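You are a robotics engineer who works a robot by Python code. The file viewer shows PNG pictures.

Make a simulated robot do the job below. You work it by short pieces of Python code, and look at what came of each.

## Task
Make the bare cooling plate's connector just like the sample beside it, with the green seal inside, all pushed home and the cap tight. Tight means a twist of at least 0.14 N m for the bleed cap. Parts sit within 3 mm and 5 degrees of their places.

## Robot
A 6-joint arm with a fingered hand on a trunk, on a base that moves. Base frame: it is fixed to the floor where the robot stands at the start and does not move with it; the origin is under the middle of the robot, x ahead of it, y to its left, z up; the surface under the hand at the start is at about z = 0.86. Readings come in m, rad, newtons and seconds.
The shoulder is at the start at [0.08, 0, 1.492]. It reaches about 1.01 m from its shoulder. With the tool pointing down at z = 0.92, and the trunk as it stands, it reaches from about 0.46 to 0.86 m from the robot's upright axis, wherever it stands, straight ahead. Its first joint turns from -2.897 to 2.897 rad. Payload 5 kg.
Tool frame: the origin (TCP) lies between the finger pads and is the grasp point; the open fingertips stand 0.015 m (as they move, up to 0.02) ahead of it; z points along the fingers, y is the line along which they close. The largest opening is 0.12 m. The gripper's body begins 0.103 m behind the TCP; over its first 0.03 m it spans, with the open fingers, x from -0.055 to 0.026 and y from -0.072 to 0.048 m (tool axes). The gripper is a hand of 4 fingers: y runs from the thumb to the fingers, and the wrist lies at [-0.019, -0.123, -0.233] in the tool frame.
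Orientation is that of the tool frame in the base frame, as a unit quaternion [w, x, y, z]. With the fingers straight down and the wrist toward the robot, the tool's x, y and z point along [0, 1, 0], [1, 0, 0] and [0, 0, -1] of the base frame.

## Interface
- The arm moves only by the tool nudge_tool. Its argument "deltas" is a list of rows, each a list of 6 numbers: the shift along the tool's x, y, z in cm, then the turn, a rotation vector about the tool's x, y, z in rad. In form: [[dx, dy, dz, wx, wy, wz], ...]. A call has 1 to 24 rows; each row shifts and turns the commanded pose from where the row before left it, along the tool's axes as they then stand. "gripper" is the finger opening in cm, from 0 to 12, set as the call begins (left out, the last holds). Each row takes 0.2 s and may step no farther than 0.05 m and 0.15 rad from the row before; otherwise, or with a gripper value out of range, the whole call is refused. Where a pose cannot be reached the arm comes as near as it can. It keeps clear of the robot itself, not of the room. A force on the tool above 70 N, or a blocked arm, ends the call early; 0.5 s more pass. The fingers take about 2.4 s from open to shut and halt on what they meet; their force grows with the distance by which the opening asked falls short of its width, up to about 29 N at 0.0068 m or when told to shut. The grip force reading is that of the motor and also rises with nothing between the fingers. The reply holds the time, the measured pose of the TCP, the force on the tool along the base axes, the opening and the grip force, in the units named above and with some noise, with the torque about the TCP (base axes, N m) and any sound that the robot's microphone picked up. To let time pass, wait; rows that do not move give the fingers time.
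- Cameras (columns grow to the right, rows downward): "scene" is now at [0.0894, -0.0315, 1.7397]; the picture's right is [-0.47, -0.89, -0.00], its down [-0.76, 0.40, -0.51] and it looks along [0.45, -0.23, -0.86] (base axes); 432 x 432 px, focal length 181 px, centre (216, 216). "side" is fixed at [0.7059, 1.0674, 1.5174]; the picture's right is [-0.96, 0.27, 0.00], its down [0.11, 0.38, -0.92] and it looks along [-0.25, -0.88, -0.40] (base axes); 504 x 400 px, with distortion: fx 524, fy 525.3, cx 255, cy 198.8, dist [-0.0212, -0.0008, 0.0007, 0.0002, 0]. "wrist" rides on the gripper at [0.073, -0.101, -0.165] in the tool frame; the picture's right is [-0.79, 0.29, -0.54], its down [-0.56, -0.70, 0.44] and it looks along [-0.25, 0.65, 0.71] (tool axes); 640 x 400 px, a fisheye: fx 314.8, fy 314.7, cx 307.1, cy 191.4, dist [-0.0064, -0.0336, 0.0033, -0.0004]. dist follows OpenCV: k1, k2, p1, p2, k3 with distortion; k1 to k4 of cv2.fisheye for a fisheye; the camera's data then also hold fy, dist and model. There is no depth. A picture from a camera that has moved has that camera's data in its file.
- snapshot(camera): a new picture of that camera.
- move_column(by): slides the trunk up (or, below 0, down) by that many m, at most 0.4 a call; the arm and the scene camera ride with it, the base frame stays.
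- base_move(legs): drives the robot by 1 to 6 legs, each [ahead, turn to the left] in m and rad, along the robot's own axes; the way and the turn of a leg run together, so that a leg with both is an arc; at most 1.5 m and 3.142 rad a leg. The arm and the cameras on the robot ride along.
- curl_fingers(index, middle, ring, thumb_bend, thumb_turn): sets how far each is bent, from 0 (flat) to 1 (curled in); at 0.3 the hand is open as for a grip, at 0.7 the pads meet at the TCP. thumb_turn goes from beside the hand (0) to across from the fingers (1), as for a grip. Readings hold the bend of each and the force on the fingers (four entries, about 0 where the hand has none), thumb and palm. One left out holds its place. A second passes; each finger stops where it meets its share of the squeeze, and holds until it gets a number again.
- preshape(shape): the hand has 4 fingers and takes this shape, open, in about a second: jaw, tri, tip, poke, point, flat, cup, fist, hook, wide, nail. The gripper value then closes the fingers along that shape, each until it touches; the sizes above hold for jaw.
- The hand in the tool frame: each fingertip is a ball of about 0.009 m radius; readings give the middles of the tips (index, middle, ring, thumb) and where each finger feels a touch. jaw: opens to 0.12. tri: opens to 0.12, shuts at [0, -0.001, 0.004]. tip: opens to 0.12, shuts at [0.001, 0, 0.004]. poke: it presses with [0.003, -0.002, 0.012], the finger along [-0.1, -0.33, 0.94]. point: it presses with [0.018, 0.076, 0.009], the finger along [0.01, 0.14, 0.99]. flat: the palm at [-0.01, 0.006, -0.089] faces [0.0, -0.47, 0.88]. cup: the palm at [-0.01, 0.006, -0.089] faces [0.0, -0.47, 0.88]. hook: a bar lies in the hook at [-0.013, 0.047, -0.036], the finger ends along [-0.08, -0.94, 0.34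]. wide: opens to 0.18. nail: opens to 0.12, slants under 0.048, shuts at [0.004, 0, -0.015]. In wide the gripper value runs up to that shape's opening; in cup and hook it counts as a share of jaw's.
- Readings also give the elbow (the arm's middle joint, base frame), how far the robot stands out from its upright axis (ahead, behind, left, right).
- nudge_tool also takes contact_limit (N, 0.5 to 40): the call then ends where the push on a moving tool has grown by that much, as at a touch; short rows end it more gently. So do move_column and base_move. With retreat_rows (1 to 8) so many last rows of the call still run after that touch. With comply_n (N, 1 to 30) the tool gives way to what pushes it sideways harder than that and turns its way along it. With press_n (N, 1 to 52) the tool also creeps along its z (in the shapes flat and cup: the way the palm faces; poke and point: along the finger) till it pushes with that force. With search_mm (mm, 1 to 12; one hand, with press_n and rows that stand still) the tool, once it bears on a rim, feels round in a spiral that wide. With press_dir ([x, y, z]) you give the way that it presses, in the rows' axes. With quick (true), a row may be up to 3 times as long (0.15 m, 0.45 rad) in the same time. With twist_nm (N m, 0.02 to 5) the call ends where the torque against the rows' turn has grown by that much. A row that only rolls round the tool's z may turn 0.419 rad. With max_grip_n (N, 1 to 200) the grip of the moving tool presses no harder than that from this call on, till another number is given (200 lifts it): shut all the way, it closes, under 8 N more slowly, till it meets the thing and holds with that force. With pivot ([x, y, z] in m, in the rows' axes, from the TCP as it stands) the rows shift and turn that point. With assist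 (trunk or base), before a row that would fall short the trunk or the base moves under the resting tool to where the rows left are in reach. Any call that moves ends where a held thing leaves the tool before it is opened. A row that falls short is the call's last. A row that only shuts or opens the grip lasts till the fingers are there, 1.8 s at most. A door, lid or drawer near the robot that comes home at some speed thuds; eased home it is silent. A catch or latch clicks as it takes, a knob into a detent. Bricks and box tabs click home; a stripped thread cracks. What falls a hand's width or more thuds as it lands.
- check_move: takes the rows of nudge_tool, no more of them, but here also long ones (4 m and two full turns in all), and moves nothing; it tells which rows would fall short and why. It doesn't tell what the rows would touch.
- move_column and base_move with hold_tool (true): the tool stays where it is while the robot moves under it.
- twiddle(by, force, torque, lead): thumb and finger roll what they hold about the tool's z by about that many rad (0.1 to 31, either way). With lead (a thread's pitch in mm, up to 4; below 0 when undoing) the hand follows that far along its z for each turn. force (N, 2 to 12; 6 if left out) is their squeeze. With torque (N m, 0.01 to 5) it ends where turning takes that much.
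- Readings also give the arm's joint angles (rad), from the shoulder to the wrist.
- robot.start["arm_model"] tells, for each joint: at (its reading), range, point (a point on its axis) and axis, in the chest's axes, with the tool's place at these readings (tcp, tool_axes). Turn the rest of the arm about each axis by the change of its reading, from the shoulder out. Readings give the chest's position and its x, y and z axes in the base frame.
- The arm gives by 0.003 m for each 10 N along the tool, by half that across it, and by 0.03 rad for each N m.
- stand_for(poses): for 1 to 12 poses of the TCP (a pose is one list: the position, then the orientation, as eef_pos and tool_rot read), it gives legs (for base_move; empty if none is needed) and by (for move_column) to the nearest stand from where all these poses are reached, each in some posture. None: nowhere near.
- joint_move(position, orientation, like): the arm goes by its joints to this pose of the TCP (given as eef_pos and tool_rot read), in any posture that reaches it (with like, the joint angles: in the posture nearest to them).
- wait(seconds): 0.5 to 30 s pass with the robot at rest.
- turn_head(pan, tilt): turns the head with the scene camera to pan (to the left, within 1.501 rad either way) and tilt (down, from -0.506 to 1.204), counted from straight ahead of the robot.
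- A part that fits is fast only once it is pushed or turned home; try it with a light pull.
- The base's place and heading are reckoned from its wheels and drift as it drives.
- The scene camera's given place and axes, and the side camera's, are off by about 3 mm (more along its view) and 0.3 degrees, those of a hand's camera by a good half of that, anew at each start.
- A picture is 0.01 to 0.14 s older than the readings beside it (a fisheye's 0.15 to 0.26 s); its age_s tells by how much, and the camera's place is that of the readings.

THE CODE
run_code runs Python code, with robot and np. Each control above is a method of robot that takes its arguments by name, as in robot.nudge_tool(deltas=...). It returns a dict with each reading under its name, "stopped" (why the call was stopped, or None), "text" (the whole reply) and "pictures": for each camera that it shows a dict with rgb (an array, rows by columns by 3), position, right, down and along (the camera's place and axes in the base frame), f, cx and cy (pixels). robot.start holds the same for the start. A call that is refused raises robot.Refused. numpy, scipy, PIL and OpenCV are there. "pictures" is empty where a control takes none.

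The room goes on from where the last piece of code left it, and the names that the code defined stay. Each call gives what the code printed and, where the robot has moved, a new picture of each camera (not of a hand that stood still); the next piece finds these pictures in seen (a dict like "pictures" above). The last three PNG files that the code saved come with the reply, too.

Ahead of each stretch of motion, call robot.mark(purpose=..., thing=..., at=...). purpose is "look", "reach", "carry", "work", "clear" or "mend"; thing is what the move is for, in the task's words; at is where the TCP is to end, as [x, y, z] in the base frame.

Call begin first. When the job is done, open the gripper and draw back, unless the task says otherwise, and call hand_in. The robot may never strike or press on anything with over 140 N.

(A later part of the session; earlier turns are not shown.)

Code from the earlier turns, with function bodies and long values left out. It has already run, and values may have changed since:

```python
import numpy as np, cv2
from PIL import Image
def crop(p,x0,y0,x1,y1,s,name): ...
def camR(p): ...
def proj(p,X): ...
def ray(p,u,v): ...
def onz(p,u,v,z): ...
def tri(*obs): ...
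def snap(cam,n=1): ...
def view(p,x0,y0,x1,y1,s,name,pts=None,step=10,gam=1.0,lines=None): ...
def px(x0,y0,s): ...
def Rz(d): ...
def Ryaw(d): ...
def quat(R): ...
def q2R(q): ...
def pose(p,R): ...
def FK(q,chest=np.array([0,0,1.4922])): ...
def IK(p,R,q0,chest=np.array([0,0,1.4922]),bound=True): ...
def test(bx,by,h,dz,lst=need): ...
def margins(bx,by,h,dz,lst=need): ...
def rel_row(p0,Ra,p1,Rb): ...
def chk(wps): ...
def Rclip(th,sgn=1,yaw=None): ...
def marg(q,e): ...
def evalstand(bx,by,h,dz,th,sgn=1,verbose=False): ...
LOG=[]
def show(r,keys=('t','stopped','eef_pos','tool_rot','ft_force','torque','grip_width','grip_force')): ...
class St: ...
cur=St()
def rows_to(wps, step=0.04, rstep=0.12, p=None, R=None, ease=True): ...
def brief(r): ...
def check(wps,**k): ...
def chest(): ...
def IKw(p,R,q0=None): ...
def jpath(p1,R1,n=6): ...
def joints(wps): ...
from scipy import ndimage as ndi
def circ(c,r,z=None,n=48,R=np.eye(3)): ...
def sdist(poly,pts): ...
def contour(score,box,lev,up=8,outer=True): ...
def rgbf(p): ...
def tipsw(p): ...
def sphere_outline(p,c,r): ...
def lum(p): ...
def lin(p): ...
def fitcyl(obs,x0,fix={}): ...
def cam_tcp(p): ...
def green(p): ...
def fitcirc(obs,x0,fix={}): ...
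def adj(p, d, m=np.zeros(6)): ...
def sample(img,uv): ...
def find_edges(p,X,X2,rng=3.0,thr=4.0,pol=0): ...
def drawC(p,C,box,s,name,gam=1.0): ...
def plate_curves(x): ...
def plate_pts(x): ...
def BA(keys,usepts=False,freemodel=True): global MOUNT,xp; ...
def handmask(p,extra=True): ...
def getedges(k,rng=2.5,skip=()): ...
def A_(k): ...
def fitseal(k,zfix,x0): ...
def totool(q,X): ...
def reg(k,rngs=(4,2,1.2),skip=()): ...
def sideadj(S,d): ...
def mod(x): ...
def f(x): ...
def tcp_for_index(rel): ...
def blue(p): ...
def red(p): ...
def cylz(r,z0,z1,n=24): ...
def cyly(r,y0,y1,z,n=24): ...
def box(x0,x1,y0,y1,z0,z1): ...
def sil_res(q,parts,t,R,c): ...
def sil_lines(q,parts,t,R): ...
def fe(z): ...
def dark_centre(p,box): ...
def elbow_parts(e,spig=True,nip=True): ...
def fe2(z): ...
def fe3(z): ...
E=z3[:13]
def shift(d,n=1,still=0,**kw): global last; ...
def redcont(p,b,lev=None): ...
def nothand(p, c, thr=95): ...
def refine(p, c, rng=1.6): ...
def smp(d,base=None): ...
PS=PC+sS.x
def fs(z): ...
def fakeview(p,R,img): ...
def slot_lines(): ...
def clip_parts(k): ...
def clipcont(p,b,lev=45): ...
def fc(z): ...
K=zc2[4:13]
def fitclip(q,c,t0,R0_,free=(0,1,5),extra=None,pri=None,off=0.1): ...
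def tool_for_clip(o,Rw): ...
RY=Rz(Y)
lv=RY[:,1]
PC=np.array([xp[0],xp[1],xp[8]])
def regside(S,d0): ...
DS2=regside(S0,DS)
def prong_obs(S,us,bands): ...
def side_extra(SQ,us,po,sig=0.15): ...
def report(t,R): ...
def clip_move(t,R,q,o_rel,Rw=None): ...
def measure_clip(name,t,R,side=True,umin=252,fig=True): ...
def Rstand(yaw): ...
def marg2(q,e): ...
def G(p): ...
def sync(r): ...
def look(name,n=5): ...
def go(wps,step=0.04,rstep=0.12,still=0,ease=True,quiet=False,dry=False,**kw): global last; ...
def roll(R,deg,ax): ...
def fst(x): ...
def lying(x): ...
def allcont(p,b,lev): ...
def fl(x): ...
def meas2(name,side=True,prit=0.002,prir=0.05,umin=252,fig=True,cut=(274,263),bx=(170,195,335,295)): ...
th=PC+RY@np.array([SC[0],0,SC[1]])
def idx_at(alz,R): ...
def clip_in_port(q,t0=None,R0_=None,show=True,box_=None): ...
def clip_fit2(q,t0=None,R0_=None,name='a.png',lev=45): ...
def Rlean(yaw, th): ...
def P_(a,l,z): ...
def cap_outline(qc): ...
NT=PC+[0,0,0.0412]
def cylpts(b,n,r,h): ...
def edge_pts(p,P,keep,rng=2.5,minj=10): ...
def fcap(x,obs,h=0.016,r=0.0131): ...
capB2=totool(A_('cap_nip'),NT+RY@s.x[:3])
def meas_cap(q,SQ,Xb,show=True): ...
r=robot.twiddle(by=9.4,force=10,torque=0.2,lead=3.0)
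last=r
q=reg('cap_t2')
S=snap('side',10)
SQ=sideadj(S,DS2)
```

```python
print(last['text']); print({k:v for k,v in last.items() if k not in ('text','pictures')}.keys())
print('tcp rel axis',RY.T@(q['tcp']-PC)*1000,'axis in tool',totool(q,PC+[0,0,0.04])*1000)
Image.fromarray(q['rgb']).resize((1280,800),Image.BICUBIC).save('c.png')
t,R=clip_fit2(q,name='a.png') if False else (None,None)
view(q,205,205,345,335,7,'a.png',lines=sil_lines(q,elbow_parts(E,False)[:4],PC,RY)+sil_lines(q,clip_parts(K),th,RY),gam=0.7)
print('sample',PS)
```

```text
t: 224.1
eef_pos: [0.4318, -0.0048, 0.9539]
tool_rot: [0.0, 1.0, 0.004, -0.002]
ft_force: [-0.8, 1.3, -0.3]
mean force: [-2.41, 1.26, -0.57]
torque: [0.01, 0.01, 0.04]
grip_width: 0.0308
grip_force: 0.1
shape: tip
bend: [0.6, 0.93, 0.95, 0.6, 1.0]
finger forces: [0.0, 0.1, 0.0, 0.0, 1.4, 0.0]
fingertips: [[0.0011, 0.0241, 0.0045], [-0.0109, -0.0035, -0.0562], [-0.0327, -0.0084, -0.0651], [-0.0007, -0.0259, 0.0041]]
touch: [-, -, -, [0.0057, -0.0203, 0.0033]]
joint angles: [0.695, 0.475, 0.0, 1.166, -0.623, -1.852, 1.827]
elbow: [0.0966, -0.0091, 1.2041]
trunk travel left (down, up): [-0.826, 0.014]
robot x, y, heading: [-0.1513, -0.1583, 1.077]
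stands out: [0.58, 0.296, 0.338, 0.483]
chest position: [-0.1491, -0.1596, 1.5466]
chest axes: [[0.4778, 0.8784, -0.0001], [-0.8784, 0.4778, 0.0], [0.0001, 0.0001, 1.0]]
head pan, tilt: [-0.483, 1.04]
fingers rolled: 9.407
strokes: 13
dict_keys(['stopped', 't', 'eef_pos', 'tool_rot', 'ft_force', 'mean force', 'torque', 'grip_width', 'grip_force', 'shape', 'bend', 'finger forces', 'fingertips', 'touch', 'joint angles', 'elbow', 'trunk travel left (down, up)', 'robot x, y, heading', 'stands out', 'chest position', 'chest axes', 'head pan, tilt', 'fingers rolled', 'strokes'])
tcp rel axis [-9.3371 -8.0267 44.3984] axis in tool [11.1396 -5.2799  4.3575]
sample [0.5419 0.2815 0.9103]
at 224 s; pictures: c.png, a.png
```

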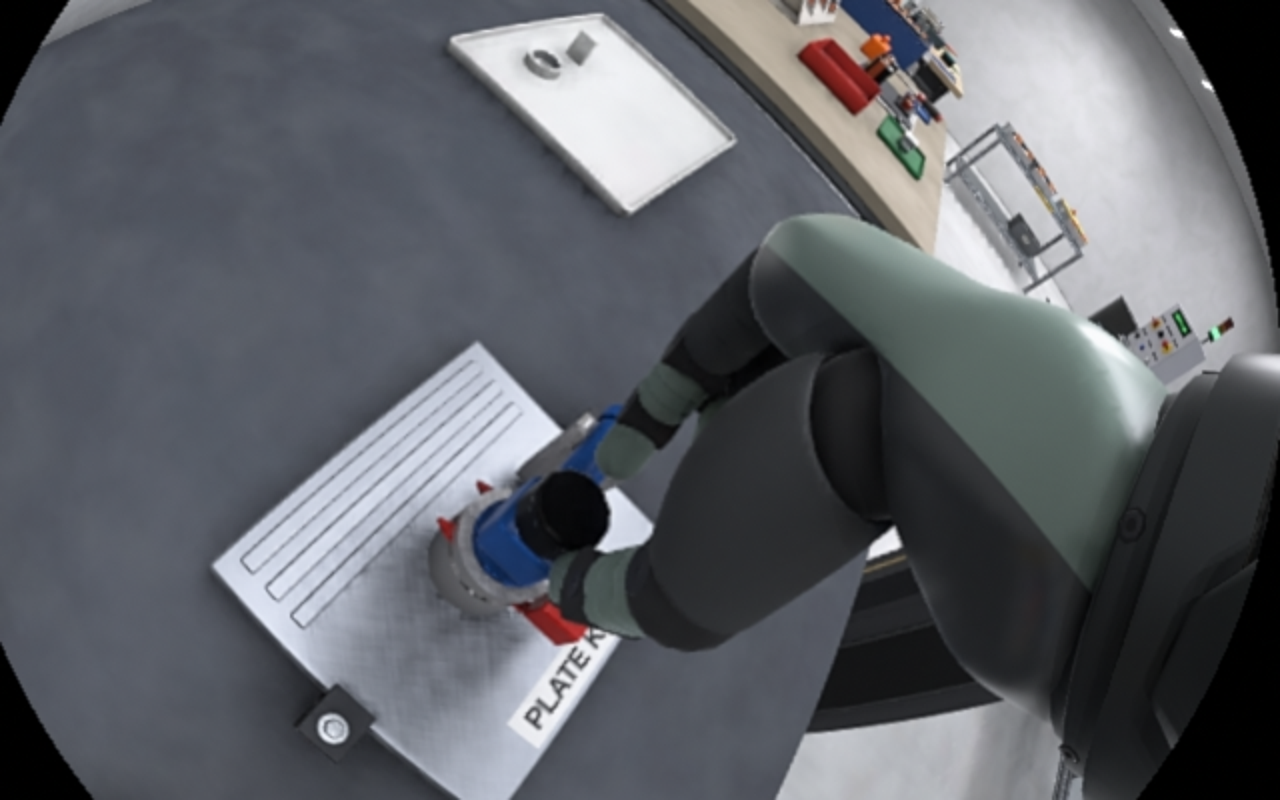

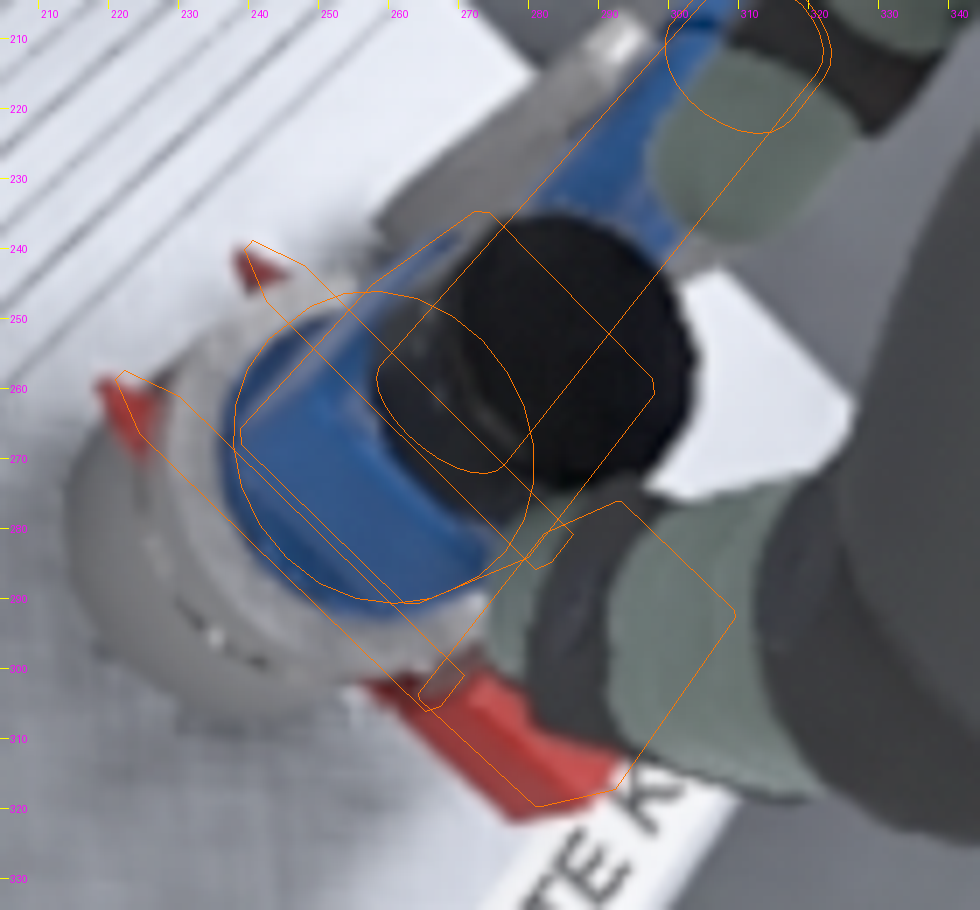

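```python
look('cap_t2b'); q=reg('cap_t2b',rngs=(7,4,2,1.2))
rr=robot.snapshot(camera='side'); print([k for k in rr.keys()]); 
for i in range(3): rr=robot.snapshot(camera='side'); print(rr.get('t'),rr.get('torque'),rr.get('ft_force'))
def cap_axis(q,ztop,guess,keep=lambda c:c[:,1]<270,r=0.0128,h=0.0158):
    B0,T0=cylpts(np.r_[guess[:2],ztop-h],np.array([0,0,1.]),r,h)
    cw=edge_pts(q,np.r_[B0,T0],keep,3.0)
    for it in range(2):
        x,res=fitcyl([(q,cw)],np.array([guess[0],guess[1],ztop-h,ztop,r]),fix={'z0':ztop-h,'z1':ztop})
        B0,T0=cylpts(np.r_[x[:2],ztop-h],np.array([0,0,1.]),x[4],h); cw=edge_pts(q,np.r_[B0,T0],keep,1.5)
    Xt=np.r_[x[:2],ztop]; print('ztop',round((ztop-PC[2])*1000,1),'rel PC',np.round(RY.T@(Xt-PC)*1000,1),'r',round(x[4]*1000,1),'res',round(res,2),'tool',np.round(totool(q,Xt)*1000,1))
    return Xt,B0,T0
for zt in (0.048,0.045,0.0465): Xt,B0,T0=cap_axis(q,PC[2]+zt,PC)
view(q,205,205,345,335,7,'a.png',lines=sil_lines(q,elbow_parts(E,False)[:4],PC,RY)+sil_lines(q,clip_parts(K),th,RY)+[B0,T0],gam=0.7)
```

```text
cap_t2b corr [-0.0001 -0.0036  0.0014 -0.0021 -0.0001 -0.0035] res 0.42 tcp [ 0.4324 -0.0101  0.9556]
['stopped', 'text', 'taken', 'pictures']
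None None None
None None None
None None None
ztop 48.0 rel PC [ 0.2  1.1 48. ] r 13.0 res 0.23 tool [12.4 -9.2 -3.5]
ztop 45.0 rel PC [-0.4 -0.8 45. ] r 13.3 res 0.25 tool [11.4 -7.5 -0.5]
ztop 46.5 rel PC [-0.1  0.1 46.5] r 13.1 res 0.24 tool [11.9 -8.3 -2. ]
at 224 s; pictures: a.png
```

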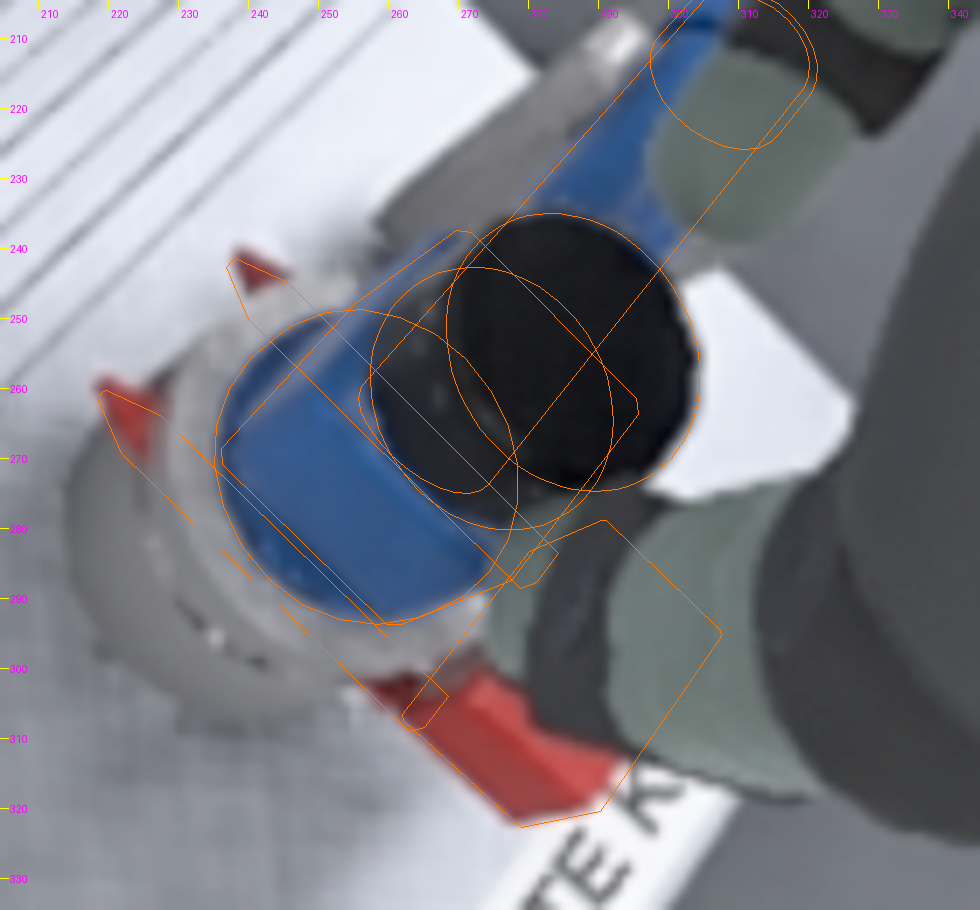

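```python
pinch=np.array([0.0025,-0.0005,0.0])
axT=totool(q,np.r_[PC[:2],q['tcp'][2]]); axW=cur.p+cur.R@axT     # cap axis in the commanded frame
yaw0=np.degrees(np.arctan2(cur.R[1,1],cur.R[0,1])); print(yaw0,axT,axW)
def on_axis(yw,dz=0): R_=Ryaw(yw); return (axW+[0,0,dz]-R_@pinch,R_)
wps=[on_axis(yaw0+8),on_axis(-60),on_axis(-35),on_axis(-10)]
robot.mark(purpose='mend',thing='bleed cap',at=[float(x) for x in wps[-1][0]])
rows=[[0.]*6]+rows_to(wps,0.005,0.13)+[[0.]*6]
print(len(rows),robot.check_move(deltas=rows)['text'])
r=robot.nudge_tool(deltas=rows,gripper=4.2); last=r; LOG.append(r); brief(r); cur.p,cur.R=wps[-1]
look('cap_t3'); q=reg('cap_t3',rngs=(6,4,2,1.2))
Xt,B0,T0=cap_axis(q,PC[2]+0.0465,PC)
view(q,225,195,345,325,7,'a.png',lines=sil_lines(q,elbow_parts(E,False)[:2],PC,RY)+[B0,T0],gam=0.7)
```

```text
-89.89687187487185 [ 0.0119 -0.0082 -0.0001] [0.4444 0.     0.9539]
16 every row is in reach
fingertips at the last pose, as now bent (base frame): [[0.466, -0.003, 0.95], [0.437, -0.01, 1.011], [0.429, -0.031, 1.02], [0.417, 0.004, 0.951]]
t: 228.0 | eef_pos: [0.4435, 0.0001, 0.9554] | tool_rot: [0.003, 0.764, 0.645, 0.0] | ft_force: [-0.2, -0.8, -0.3] | torque: [0.02, 0.0, -0.02] | grip_width: 0.0433 | grip_force: 0.1 | shape: tip | bend: [0.56, 0.93, 0.95, 0.55, 1.0] | finger forces: [0.1, 0.0, 0.1, 0.0, 0.0, 0.0] | fingertips: [[0.0001, 0.03, 0.0051], [-0.0109, -0.0035, -0.0562], [-0.0327, -0.0084, -0.0651], [0.0, -0.0309, 0.0028]] | joint angles: [0.86, 0.15, 0.0, 1.646, -0.244, -1.19, 0.398] | joints allow a turn about the tool's z of: [2.269, -2.618]
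cap_t3 corr [-0.0002 -0.0029  0.0004 -0.0007  0.0019 -0.0051] res 0.49 tcp [ 0.4443 -0.0055  0.9554]
ztop 46.5 rel PC [-0.2  0.1 46.5] r 13.1 res 0.16 tool [ 3.7 -0.8 -2.1]
at 228 s; pictures: scene, wrist, side, a.png
```

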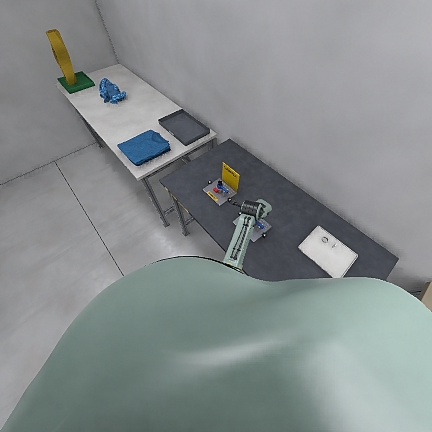

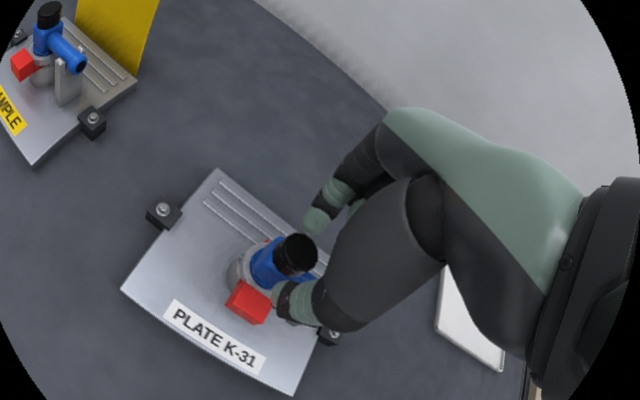

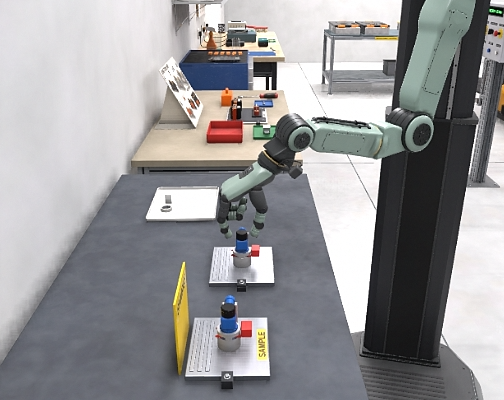

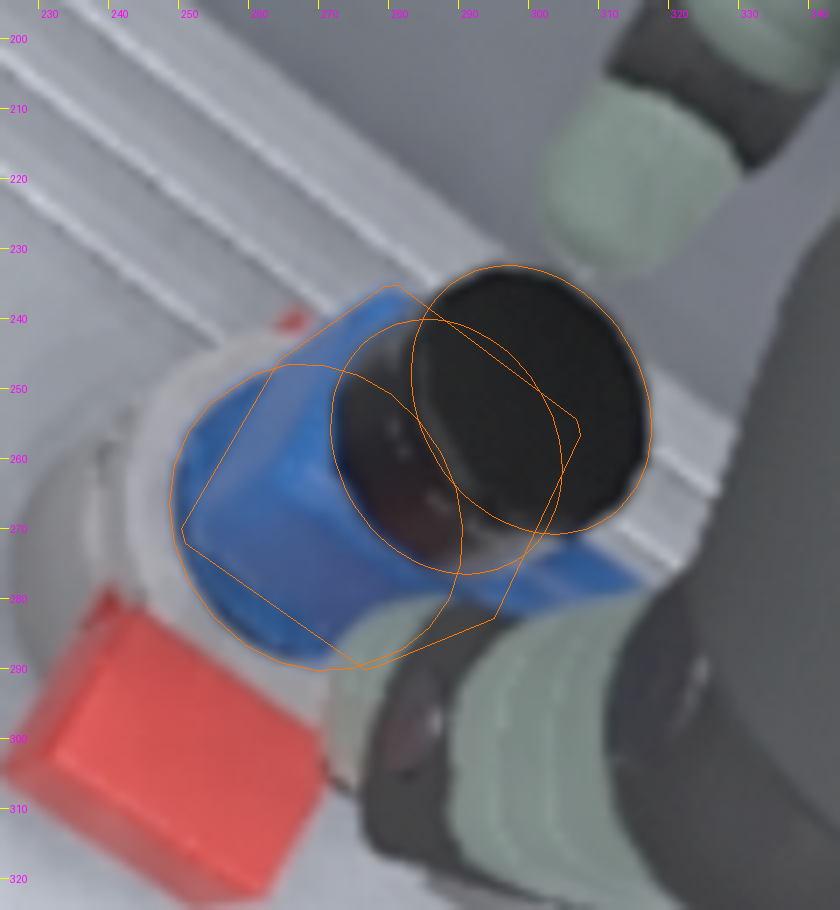

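```python
axW2=cur.p+cur.R@np.array([0.0037,-0.0008,0]); print(axW2,axW)
robot.mark(purpose='work',thing='bleed cap',at=[float(x) for x in cur.p])
pn=cur.p+cur.R@np.array([0.0016,0,0])
r=go([(pn,cur.R)],still=4,gripper=0,max_grip_n=20)
look('cap_t4'); q=reg('cap_t4',rngs=(6,4,2,1.2))
Xt,B0,T0=cap_axis(q,PC[2]+0.0465,PC,keep=lambda c:c[:,1]<261)
view(q,225,195,345,325,7,'a.png',lines=[B0,T0],gam=0.7)
```

```text
[0.4443 0.0013 0.9539] [0.4444 0.     0.9539]
rows 5 err mm [-1.8 -0.1  1.9] rot [-0.003 -0.005 -0.   ]
t: 229.5 | eef_pos: [0.4422, 0.0024, 0.9558] | tool_rot: [0.003, 0.764, 0.645, 0.001] | ft_force: [1.9, 0.5, 0.4] | mean force: [0.06, -0.25, -0.04] | torque: [0.02, -0.01, 0.01] | grip_width: 0.0231 | grip_force: 20.2 | shape: tip | bend: [0.62, 0.93, 0.95, 0.62, 1.0] | finger forces: [3.4, 0.0, 0.0, 0.0, 1.7, 0.0] | fingertips: [[0.0012, 0.0203, 0.0055], [-0.0109, -0.0035, -0.0562], [-0.0327, -0.0084, -0.0651], [0.0007, -0.022, 0.002]] | touch: [[0.0017, 0.0129, 0.004], -, -, [0.0013, -0.0123, 0.0031]] | joint angles: [0.857, 0.148, 0.0, 1.648, -0.248, -1.192, 0.405] | joints allow a turn about the tool's z of: [2.269, -2.618]
cap_t4 corr [ 0.0006 -0.0022 -0.0005 -0.0011  0.0016 -0.0033] res 0.43 tcp [ 0.4446 -0.0035  0.9552]
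ztop 46.5 rel PC [-0.1  0.1 46.5] r 13.2 res 0.16 tool [ 1.6 -0.6 -2.3]
at 229 s; pictures: scene, wrist, side, a.png
```

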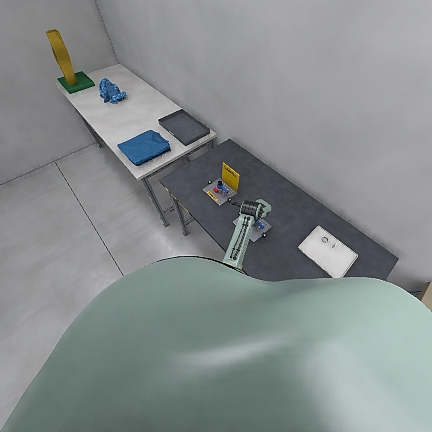

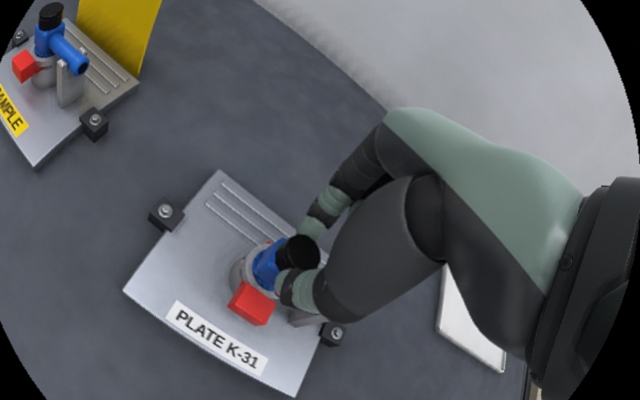

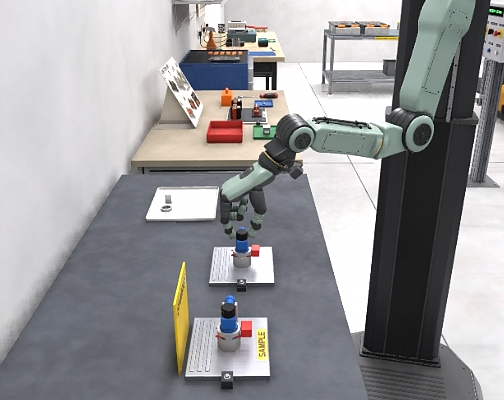

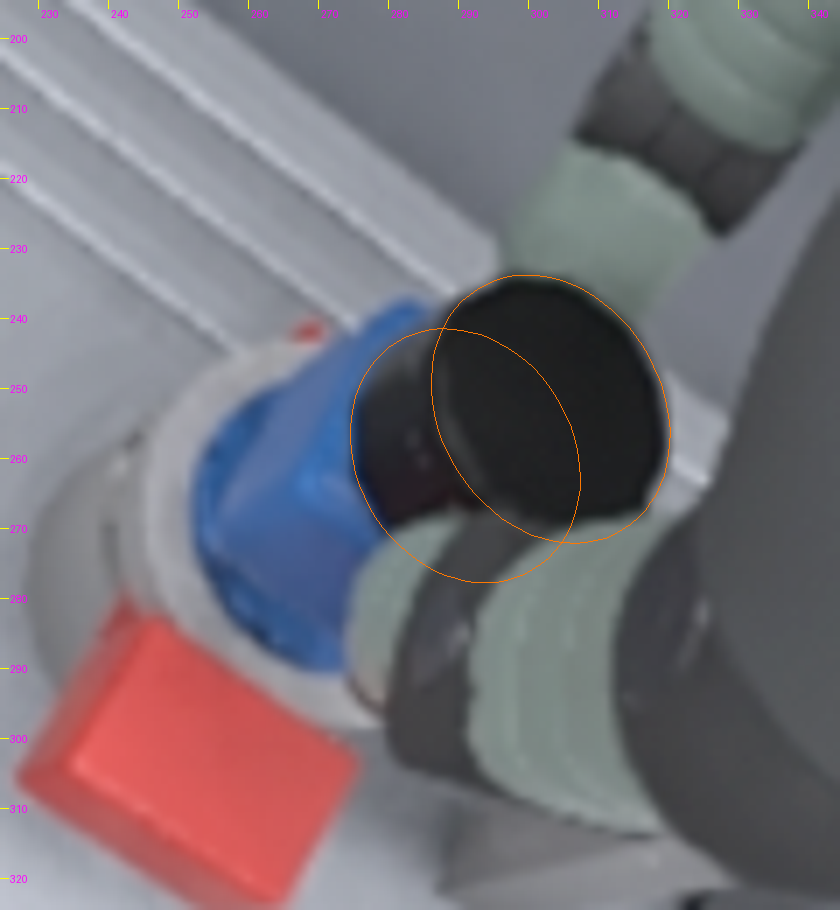

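```python
piv=[0.0018,-0.0006,0.0]
r=robot.nudge_tool(deltas=[[0.]*6]*2); brief(r)
def turn(n,da,tw,still=0):
    global last
    r=robot.nudge_tool(deltas=[[0,0,0,0,0,da]]*n+[[0.]*6]*still,pivot=piv,twist_nm=tw); last=r; LOG.append(r); brief(r); sync(r)
    print('yaw',round(np.degrees(np.arctan2(cur.R[1,1],cur.R[0,1])),1)); return r
r=turn(12,0.045,0.2,still=2)
look('cap_t5'); q=reg('cap_t5',rngs=(6,4,2,1.2))
Xt,B0,T0=cap_axis(q,PC[2]+0.0465,PC,keep=lambda c:c[:,1]<261)
view(q,225,195,345,325,7,'a.png',lines=[B0,T0],gam=0.7)
```

```text
t: 230.4 | eef_pos: [0.4435, 0.0034, 0.9547] | tool_rot: [0.003, 0.764, 0.645, 0.003] | ft_force: [1.1, 0.0, -0.3] | mean force: [1.42, -0.27, 0.42] | torque: [-0.01, -0.08, 0.02] | grip_width: 0.021 | grip_force: 19.8 | shape: tip | bend: [0.63, 0.99, 1.0, 0.62, 1.0] | finger forces: [19.4, 0.0, 0.0, 0.0, 17.4, 0.0] | fingertips: [[0.0015, 0.0176, 0.0057], [-0.0114, -0.0041, -0.0669], [-0.0331, -0.0074, -0.0756], [-0.0005, -0.0204, 0.0026]] | touch: [[0.0017, 0.0131, 0.0042], -, -, [0.0007, -0.0142, 0.0023]] | joint angles: [0.857, 0.147, 0.0, 1.646, -0.25, -1.189, 0.407] | joints allow a turn about the tool's z of: [2.269, -2.618]
t: 232.3 | eef_pos: [0.4444, 0.0039, 0.9546] | tool_rot: [0.001, 0.824, 0.567, 0.007] | ft_force: [0.9, 0.9, 0.4] | torque: [0.03, -0.06, 0.2] | grip_width: 0.0205 | grip_force: 20.0 | shape: tip | bend: [0.63, 1.0, 1.0, 0.62, 1.0] | finger forces: [21.3, 0.0, 0.0, 0.0, 19.3, 0.0] | fingertips: [[0.0015, 0.0176, 0.0057], [-0.011, -0.0028, -0.0695], [-0.0329, -0.005, -0.078], [-0.0026, -0.0206, 0.0032]] | touch: [[0.0, 0.013, 0.0042], -, -, [-0.0009, -0.0137, 0.0011]] | joint angles: [0.806, 0.164, 0.0, 1.621, -0.382, -1.248, 0.656] | joints allow a turn about the tool's z of: [2.094, -2.793] | stopped in row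 6: the torque grew by the amount asked; the commanded pose is now the measured one
yaw -21.3
cap_t5 corr [ 0.0001 -0.002   0.0007 -0.0011  0.0017 -0.0046] res 0.48 tcp [ 0.4451 -0.0024  0.9543]
ztop 46.5 rel PC [-0.4  0.1 46.5] r 13.2 res 0.24 tool [ 0.3 -1.2 -3.3]
at 232 s; pictures: scene, wrist, side, a.png
```

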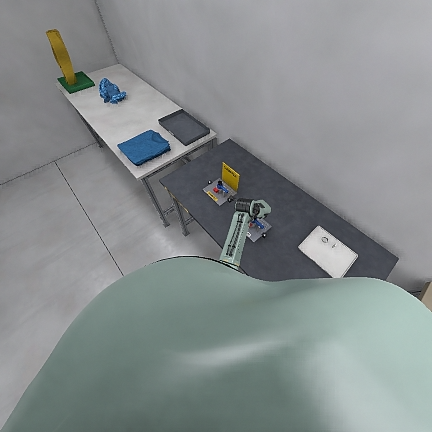

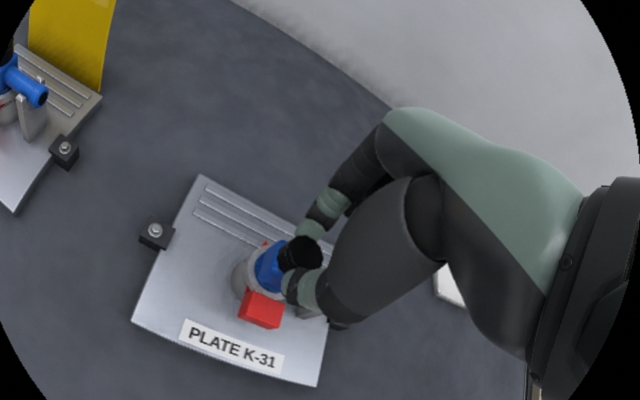

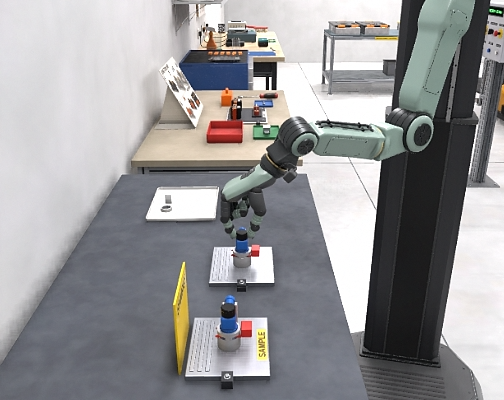

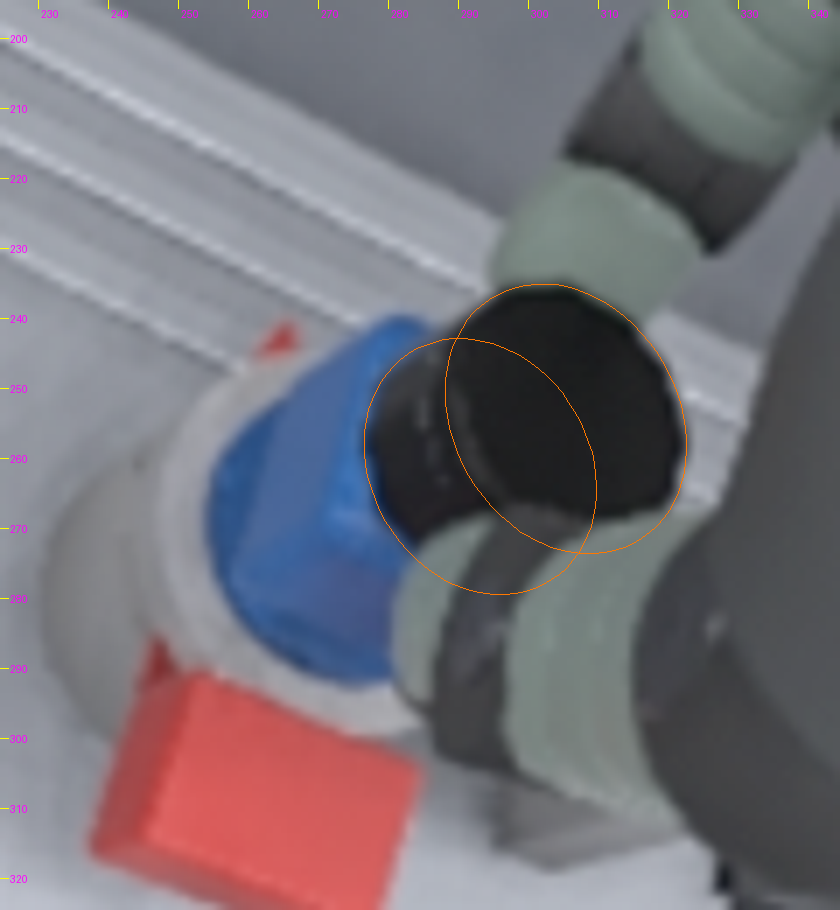

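```python
T_=[last['torque'][2]]
for i in range(3):
    r=robot.wait(seconds=0.5); last=r; T_.append(r['torque'][2]); print(r['torque'],r.get('mean force'),r['touch'],r['finger forces'],[l for l in r['text'].split('\n') if 'heard' in l])
print(np.mean(T_)); print('unloaded z torque readings',[x['torque'][2] for x in LOG if x['grip_force']<1 and 'touch' not in x][-12:])
```

```text
[0.01, -0.03, 0.2] [0.78, 0.95, 0.06] [[0.0002, 0.0128, 0.0042], None, None, [-0.0009, -0.0141, 0.0014]] [21.2, 0.0, 0.0, 0.0, 19.0, 0.0] []
[-0.03, -0.07, 0.18] [1.45, 0.42, 0.07] [[0.0, 0.0127, 0.0046], None, None, [-0.0011, -0.014, 0.001]] [21.2, 0.0, 0.1, 0.0, 19.0, 0.0] []
[0.01, 0.0, 0.22] [1.06, 0.22, 0.01] [[0.0011, 0.0129, 0.0039], None, None, [-0.0002, -0.0141, 0.0015]] [20.1, 0.1, 0.0, 0.0, 18.5, 0.0] []
0.2
unloaded z torque readings [0.0, -0.01, 0.0, 0.03, -0.01, 0.03, -0.02, -0.01, -0.03, 0.0, 0.03, -0.02]
at 234 s; pictures: scene, wrist, side
```

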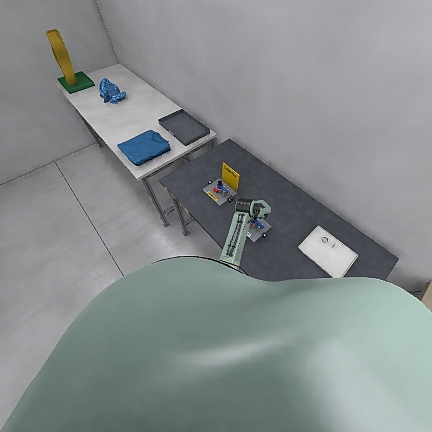

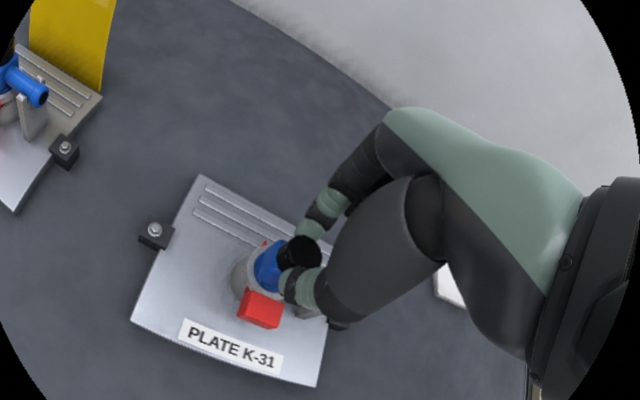

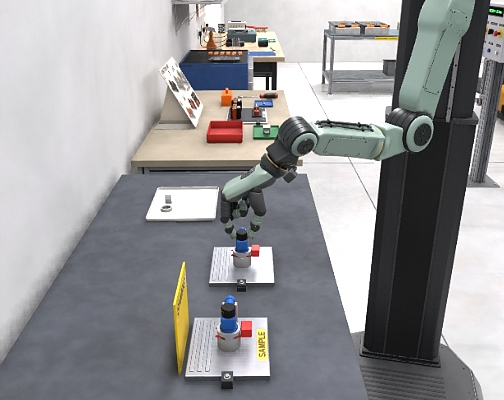

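```python
R_=Ryaw(-21)
wps=[(cur.p+[0,0,0.035],R_),(P_(-30,-20,115),R_),(P_(-85,-55,140),R_)]
joints(wps); go(wps,step=0.022,still=1,dry=True)
robot.mark(purpose='clear',thing='bleed cap',at=[float(x) for x in wps[-1][0]])
r=robot.nudge_tool(deltas=[[0.]*6]*2,gripper=5.0); last=r; LOG.append(r); brief(r)
assert r['grip_force']<2 and r['grip_width']>0.04
r=go(wps,step=0.022,still=1)
look('fin',n=10); q=reg('fin',rngs=(6,4,2,1.2))
Image.fromarray(q['rgb']).resize((1280,800),Image.BICUBIC).save('c.png')
S=snap('side',16); SQ=sideadj(S,DS2)
view(SQ,222,222,268,272,20,'a.png',step=5)
view(SQ,206,296,262,356,16.6,'b.png',step=5)
```

```text
[0.445 0.    0.99 ] [-21.   0.  -0.] [ 0.81  0.19  1.7  -0.37 -1.35  0.61] 0.0
[ 0.41  -0.013  1.026] [-21.   0.  -0.] [ 0.82  0.12  1.89 -0.36 -1.47  0.55] 0.0
[ 0.348 -0.032  1.051] [-21.   0.  -0.] [ 0.83 -0.    2.13 -0.35 -1.57  0.51] 0.0
10 every row is in reach
fingertips at the last pose, as now bent (base frame): [[0.363, -0.034, 1.047], [0.34, -0.039, 1.122], [0.33, -0.059, 1.13], [0.326, -0.023, 1.049]]
t: 235.6 | eef_pos: [0.4428, 0.0028, 0.9547] | tool_rot: [0.001, 0.825, 0.565, 0.006] | ft_force: [-0.3, 0.0, -0.4] | mean force: [0.08, 0.07, -0.64] | torque: [-0.01, 0.03, 0.01] | grip_width: 0.0512 | grip_force: 0.1 | shape: tip | bend: [0.53, 0.93, 0.95, 0.53, 1.0] | finger forces: [0.0, 0.0, 0.0, 0.0, 0.1, 0.0] | fingertips: [[0.0008, 0.0343, 0.0056], [-0.0124, -0.0044, -0.056], [-0.0331, -0.0089, -0.0663], [-0.0019, -0.0349, 0.0027]] | joint angles: [0.806, 0.166, 0.0, 1.623, -0.384, -1.255, 0.66] | joints allow a turn about the tool's z of: [2.094, -2.793]
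rows 10 err mm [ 0.7 -1.   1.8] rot [ 0.002  0.008 -0.01 ]
t: 238.0 | eef_pos: [0.348, -0.0304, 1.0528] | tool_rot: [-0.003, 0.825, 0.565, -0.003] | ft_force: [0.3, 1.1, 0.2] | torque: [-0.02, 0.0, 0.02] | grip_width: 0.0516 | grip_force: 0.0 | shape: tip | bend: [0.53, 0.93, 0.95, 0.52, 1.0] | finger forces: [0.0, 0.0, 0.1, 0.0, 0.0, 0.0] | fingertips: [[0.0008, 0.0343, 0.0056], [-0.0124, -0.0044, -0.056], [-0.0331, -0.0089, -0.0663], [-0.0004, -0.0352, 0.0032]] | joint angles: [0.827, 0.002, 0.0, 2.126, -0.353, -1.581, 0.511] | joints allow a turn about the tool's z of: [0.873, -1.92]
fin corr [ 0.0008 -0.0022  0.0003 -0.0024 -0.     -0.0027] res 0.47 tcp [ 0.3484 -0.0361  1.0527]
at 238 s; pictures: scene, wrist, side, c.png, a.png, b.png
```

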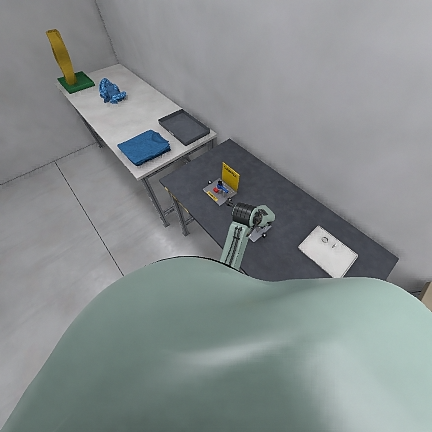

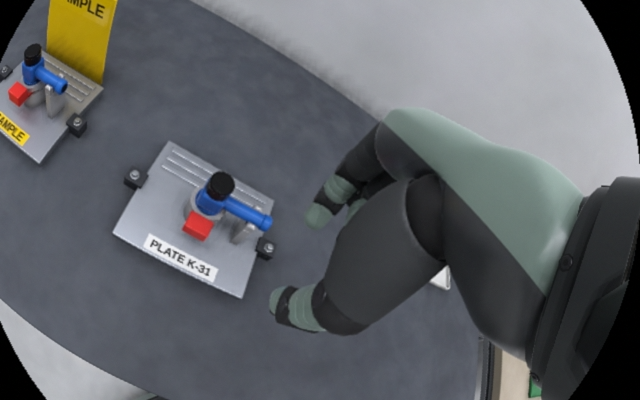

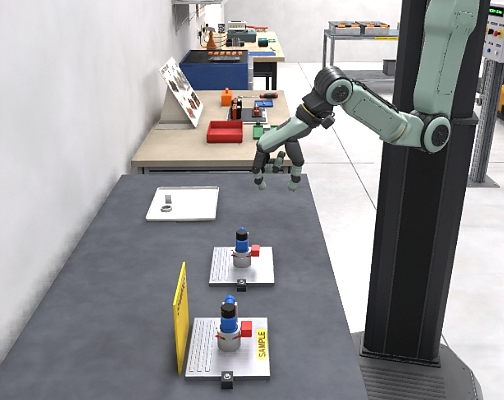

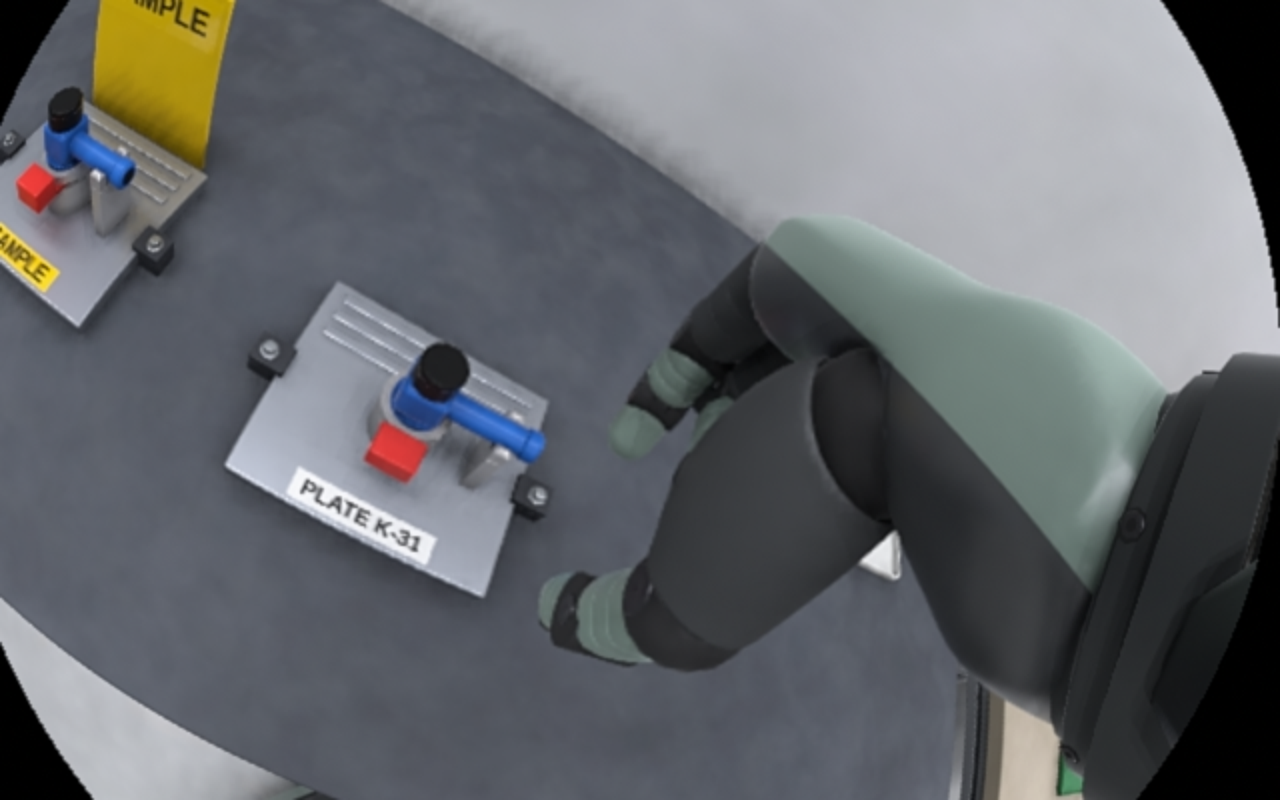

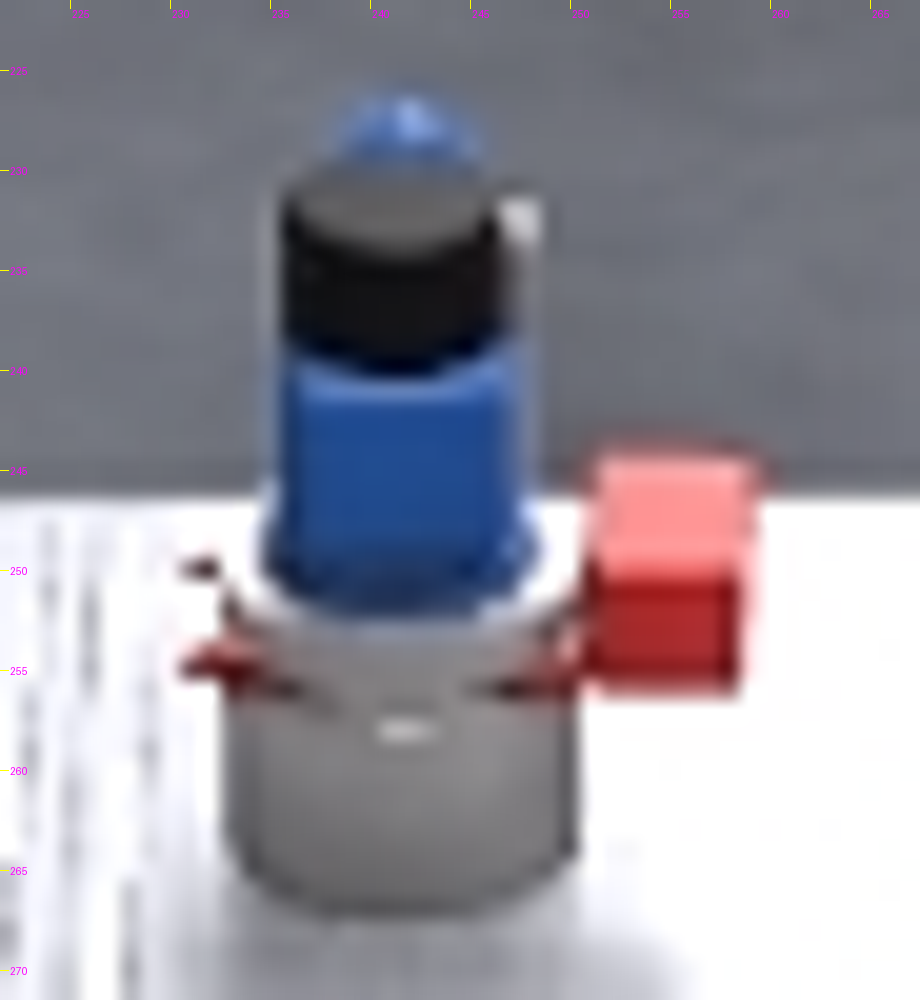

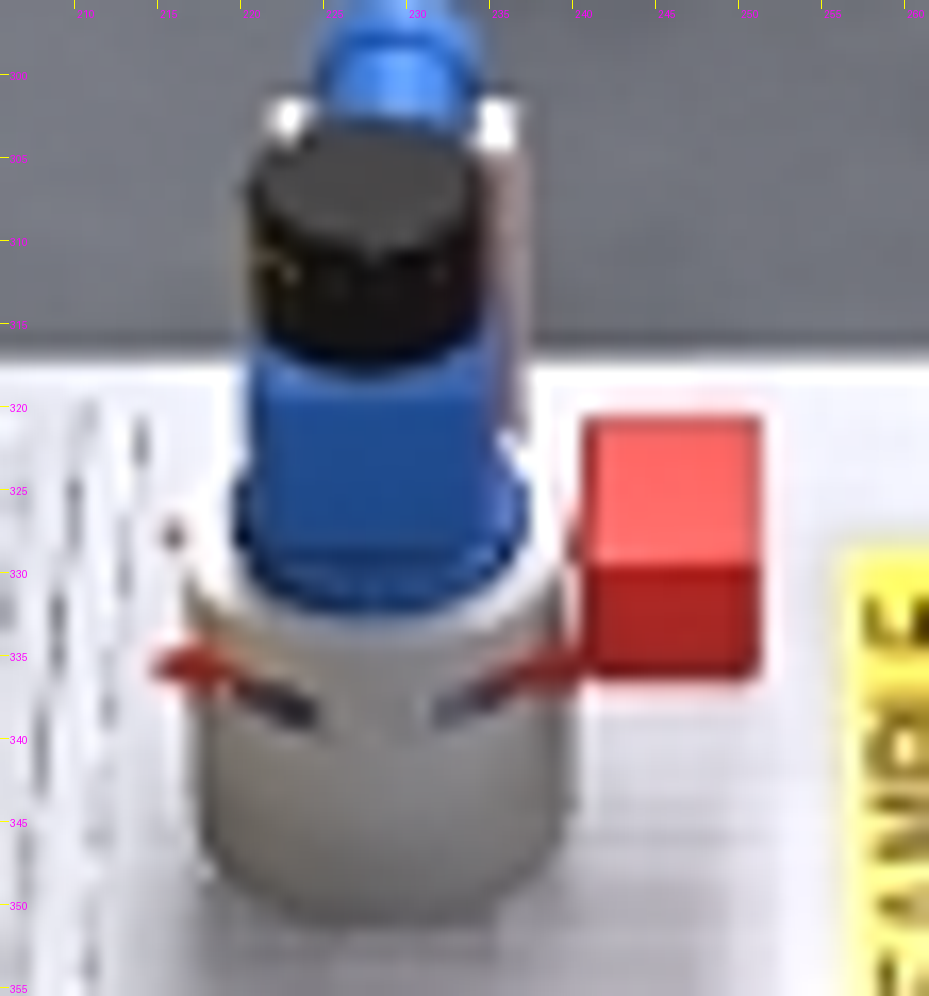

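```python
t,R=clip_fit2(q,name='a.png')
# cap height on both plates, from the side camera
def capz(P0):
    B0,T0=cylpts(P0+[0,0,0.0307],np.array([0,0,1.]),0.0131,0.0158)
    u,v=proj(SQ,P0+[0,0,0.0307]-lv*(-0.0131))[0]
    col=rgbf(SQ)[:,int(round(u))-1:int(round(u))+2,2].mean(1); vv=np.arange(v-3,v+3,0.05); pr=ndi.map_coordinates(col,[vv],order=3)
    ve=vv[np.argmax(np.gradient(pr))]; v2=proj(SQ,P0+[0,0,0.0317]+lv*0.0131)[0][1]
    return 30.7+(ve-v)/(v2-v)
print('cap foot above port top, mm: ours',round(capz(PC),1),'sample',round(capz(PS),1))
B0,T0=cylpts(PC+[0,0,0.0307],np.array([0,0,1.]),0.0131,0.0158)
view(q,170,160,290,255,9,'b.png',lines=sil_lines(q,elbow_parts(E,False)[:4],PC,RY)+sil_lines(q,clip_parts(K),th,RY)[:1]+[T0],gam=0.8)
B1,T1=cylpts(PS+[0,0,0.0307],np.array([0,0,1.]),0.0131,0.0158)
view(SQ,200,218,275,360,7,'c.png',lines=[T0,T1]+sil_lines(SQ,elbow_parts(E,False)[:2],PC,RY)+sil_lines(SQ,elbow_parts(E,False)[:2],PS,RY)+sil_lines(SQ,clip_parts(K),th,RY)[:1]+sil_lines(SQ,clip_parts(K),th+PS-PC,RY)[:1])
```

```text
origin (a,l,z) mm [-22.4   0.1 -10.8] rot(a,l,z) deg [ 0.58 -0.41 -0.69]
  tip -1 [ 25.4 -12.   -8.8]
  tip 1 [25.7 11.  -8.6]
cost 8.8 137 edge off -0.33
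cap foot above port top, mm: ours 31.5 sample 33.2
at 238 s; pictures: a.png, b.png, c.png
```

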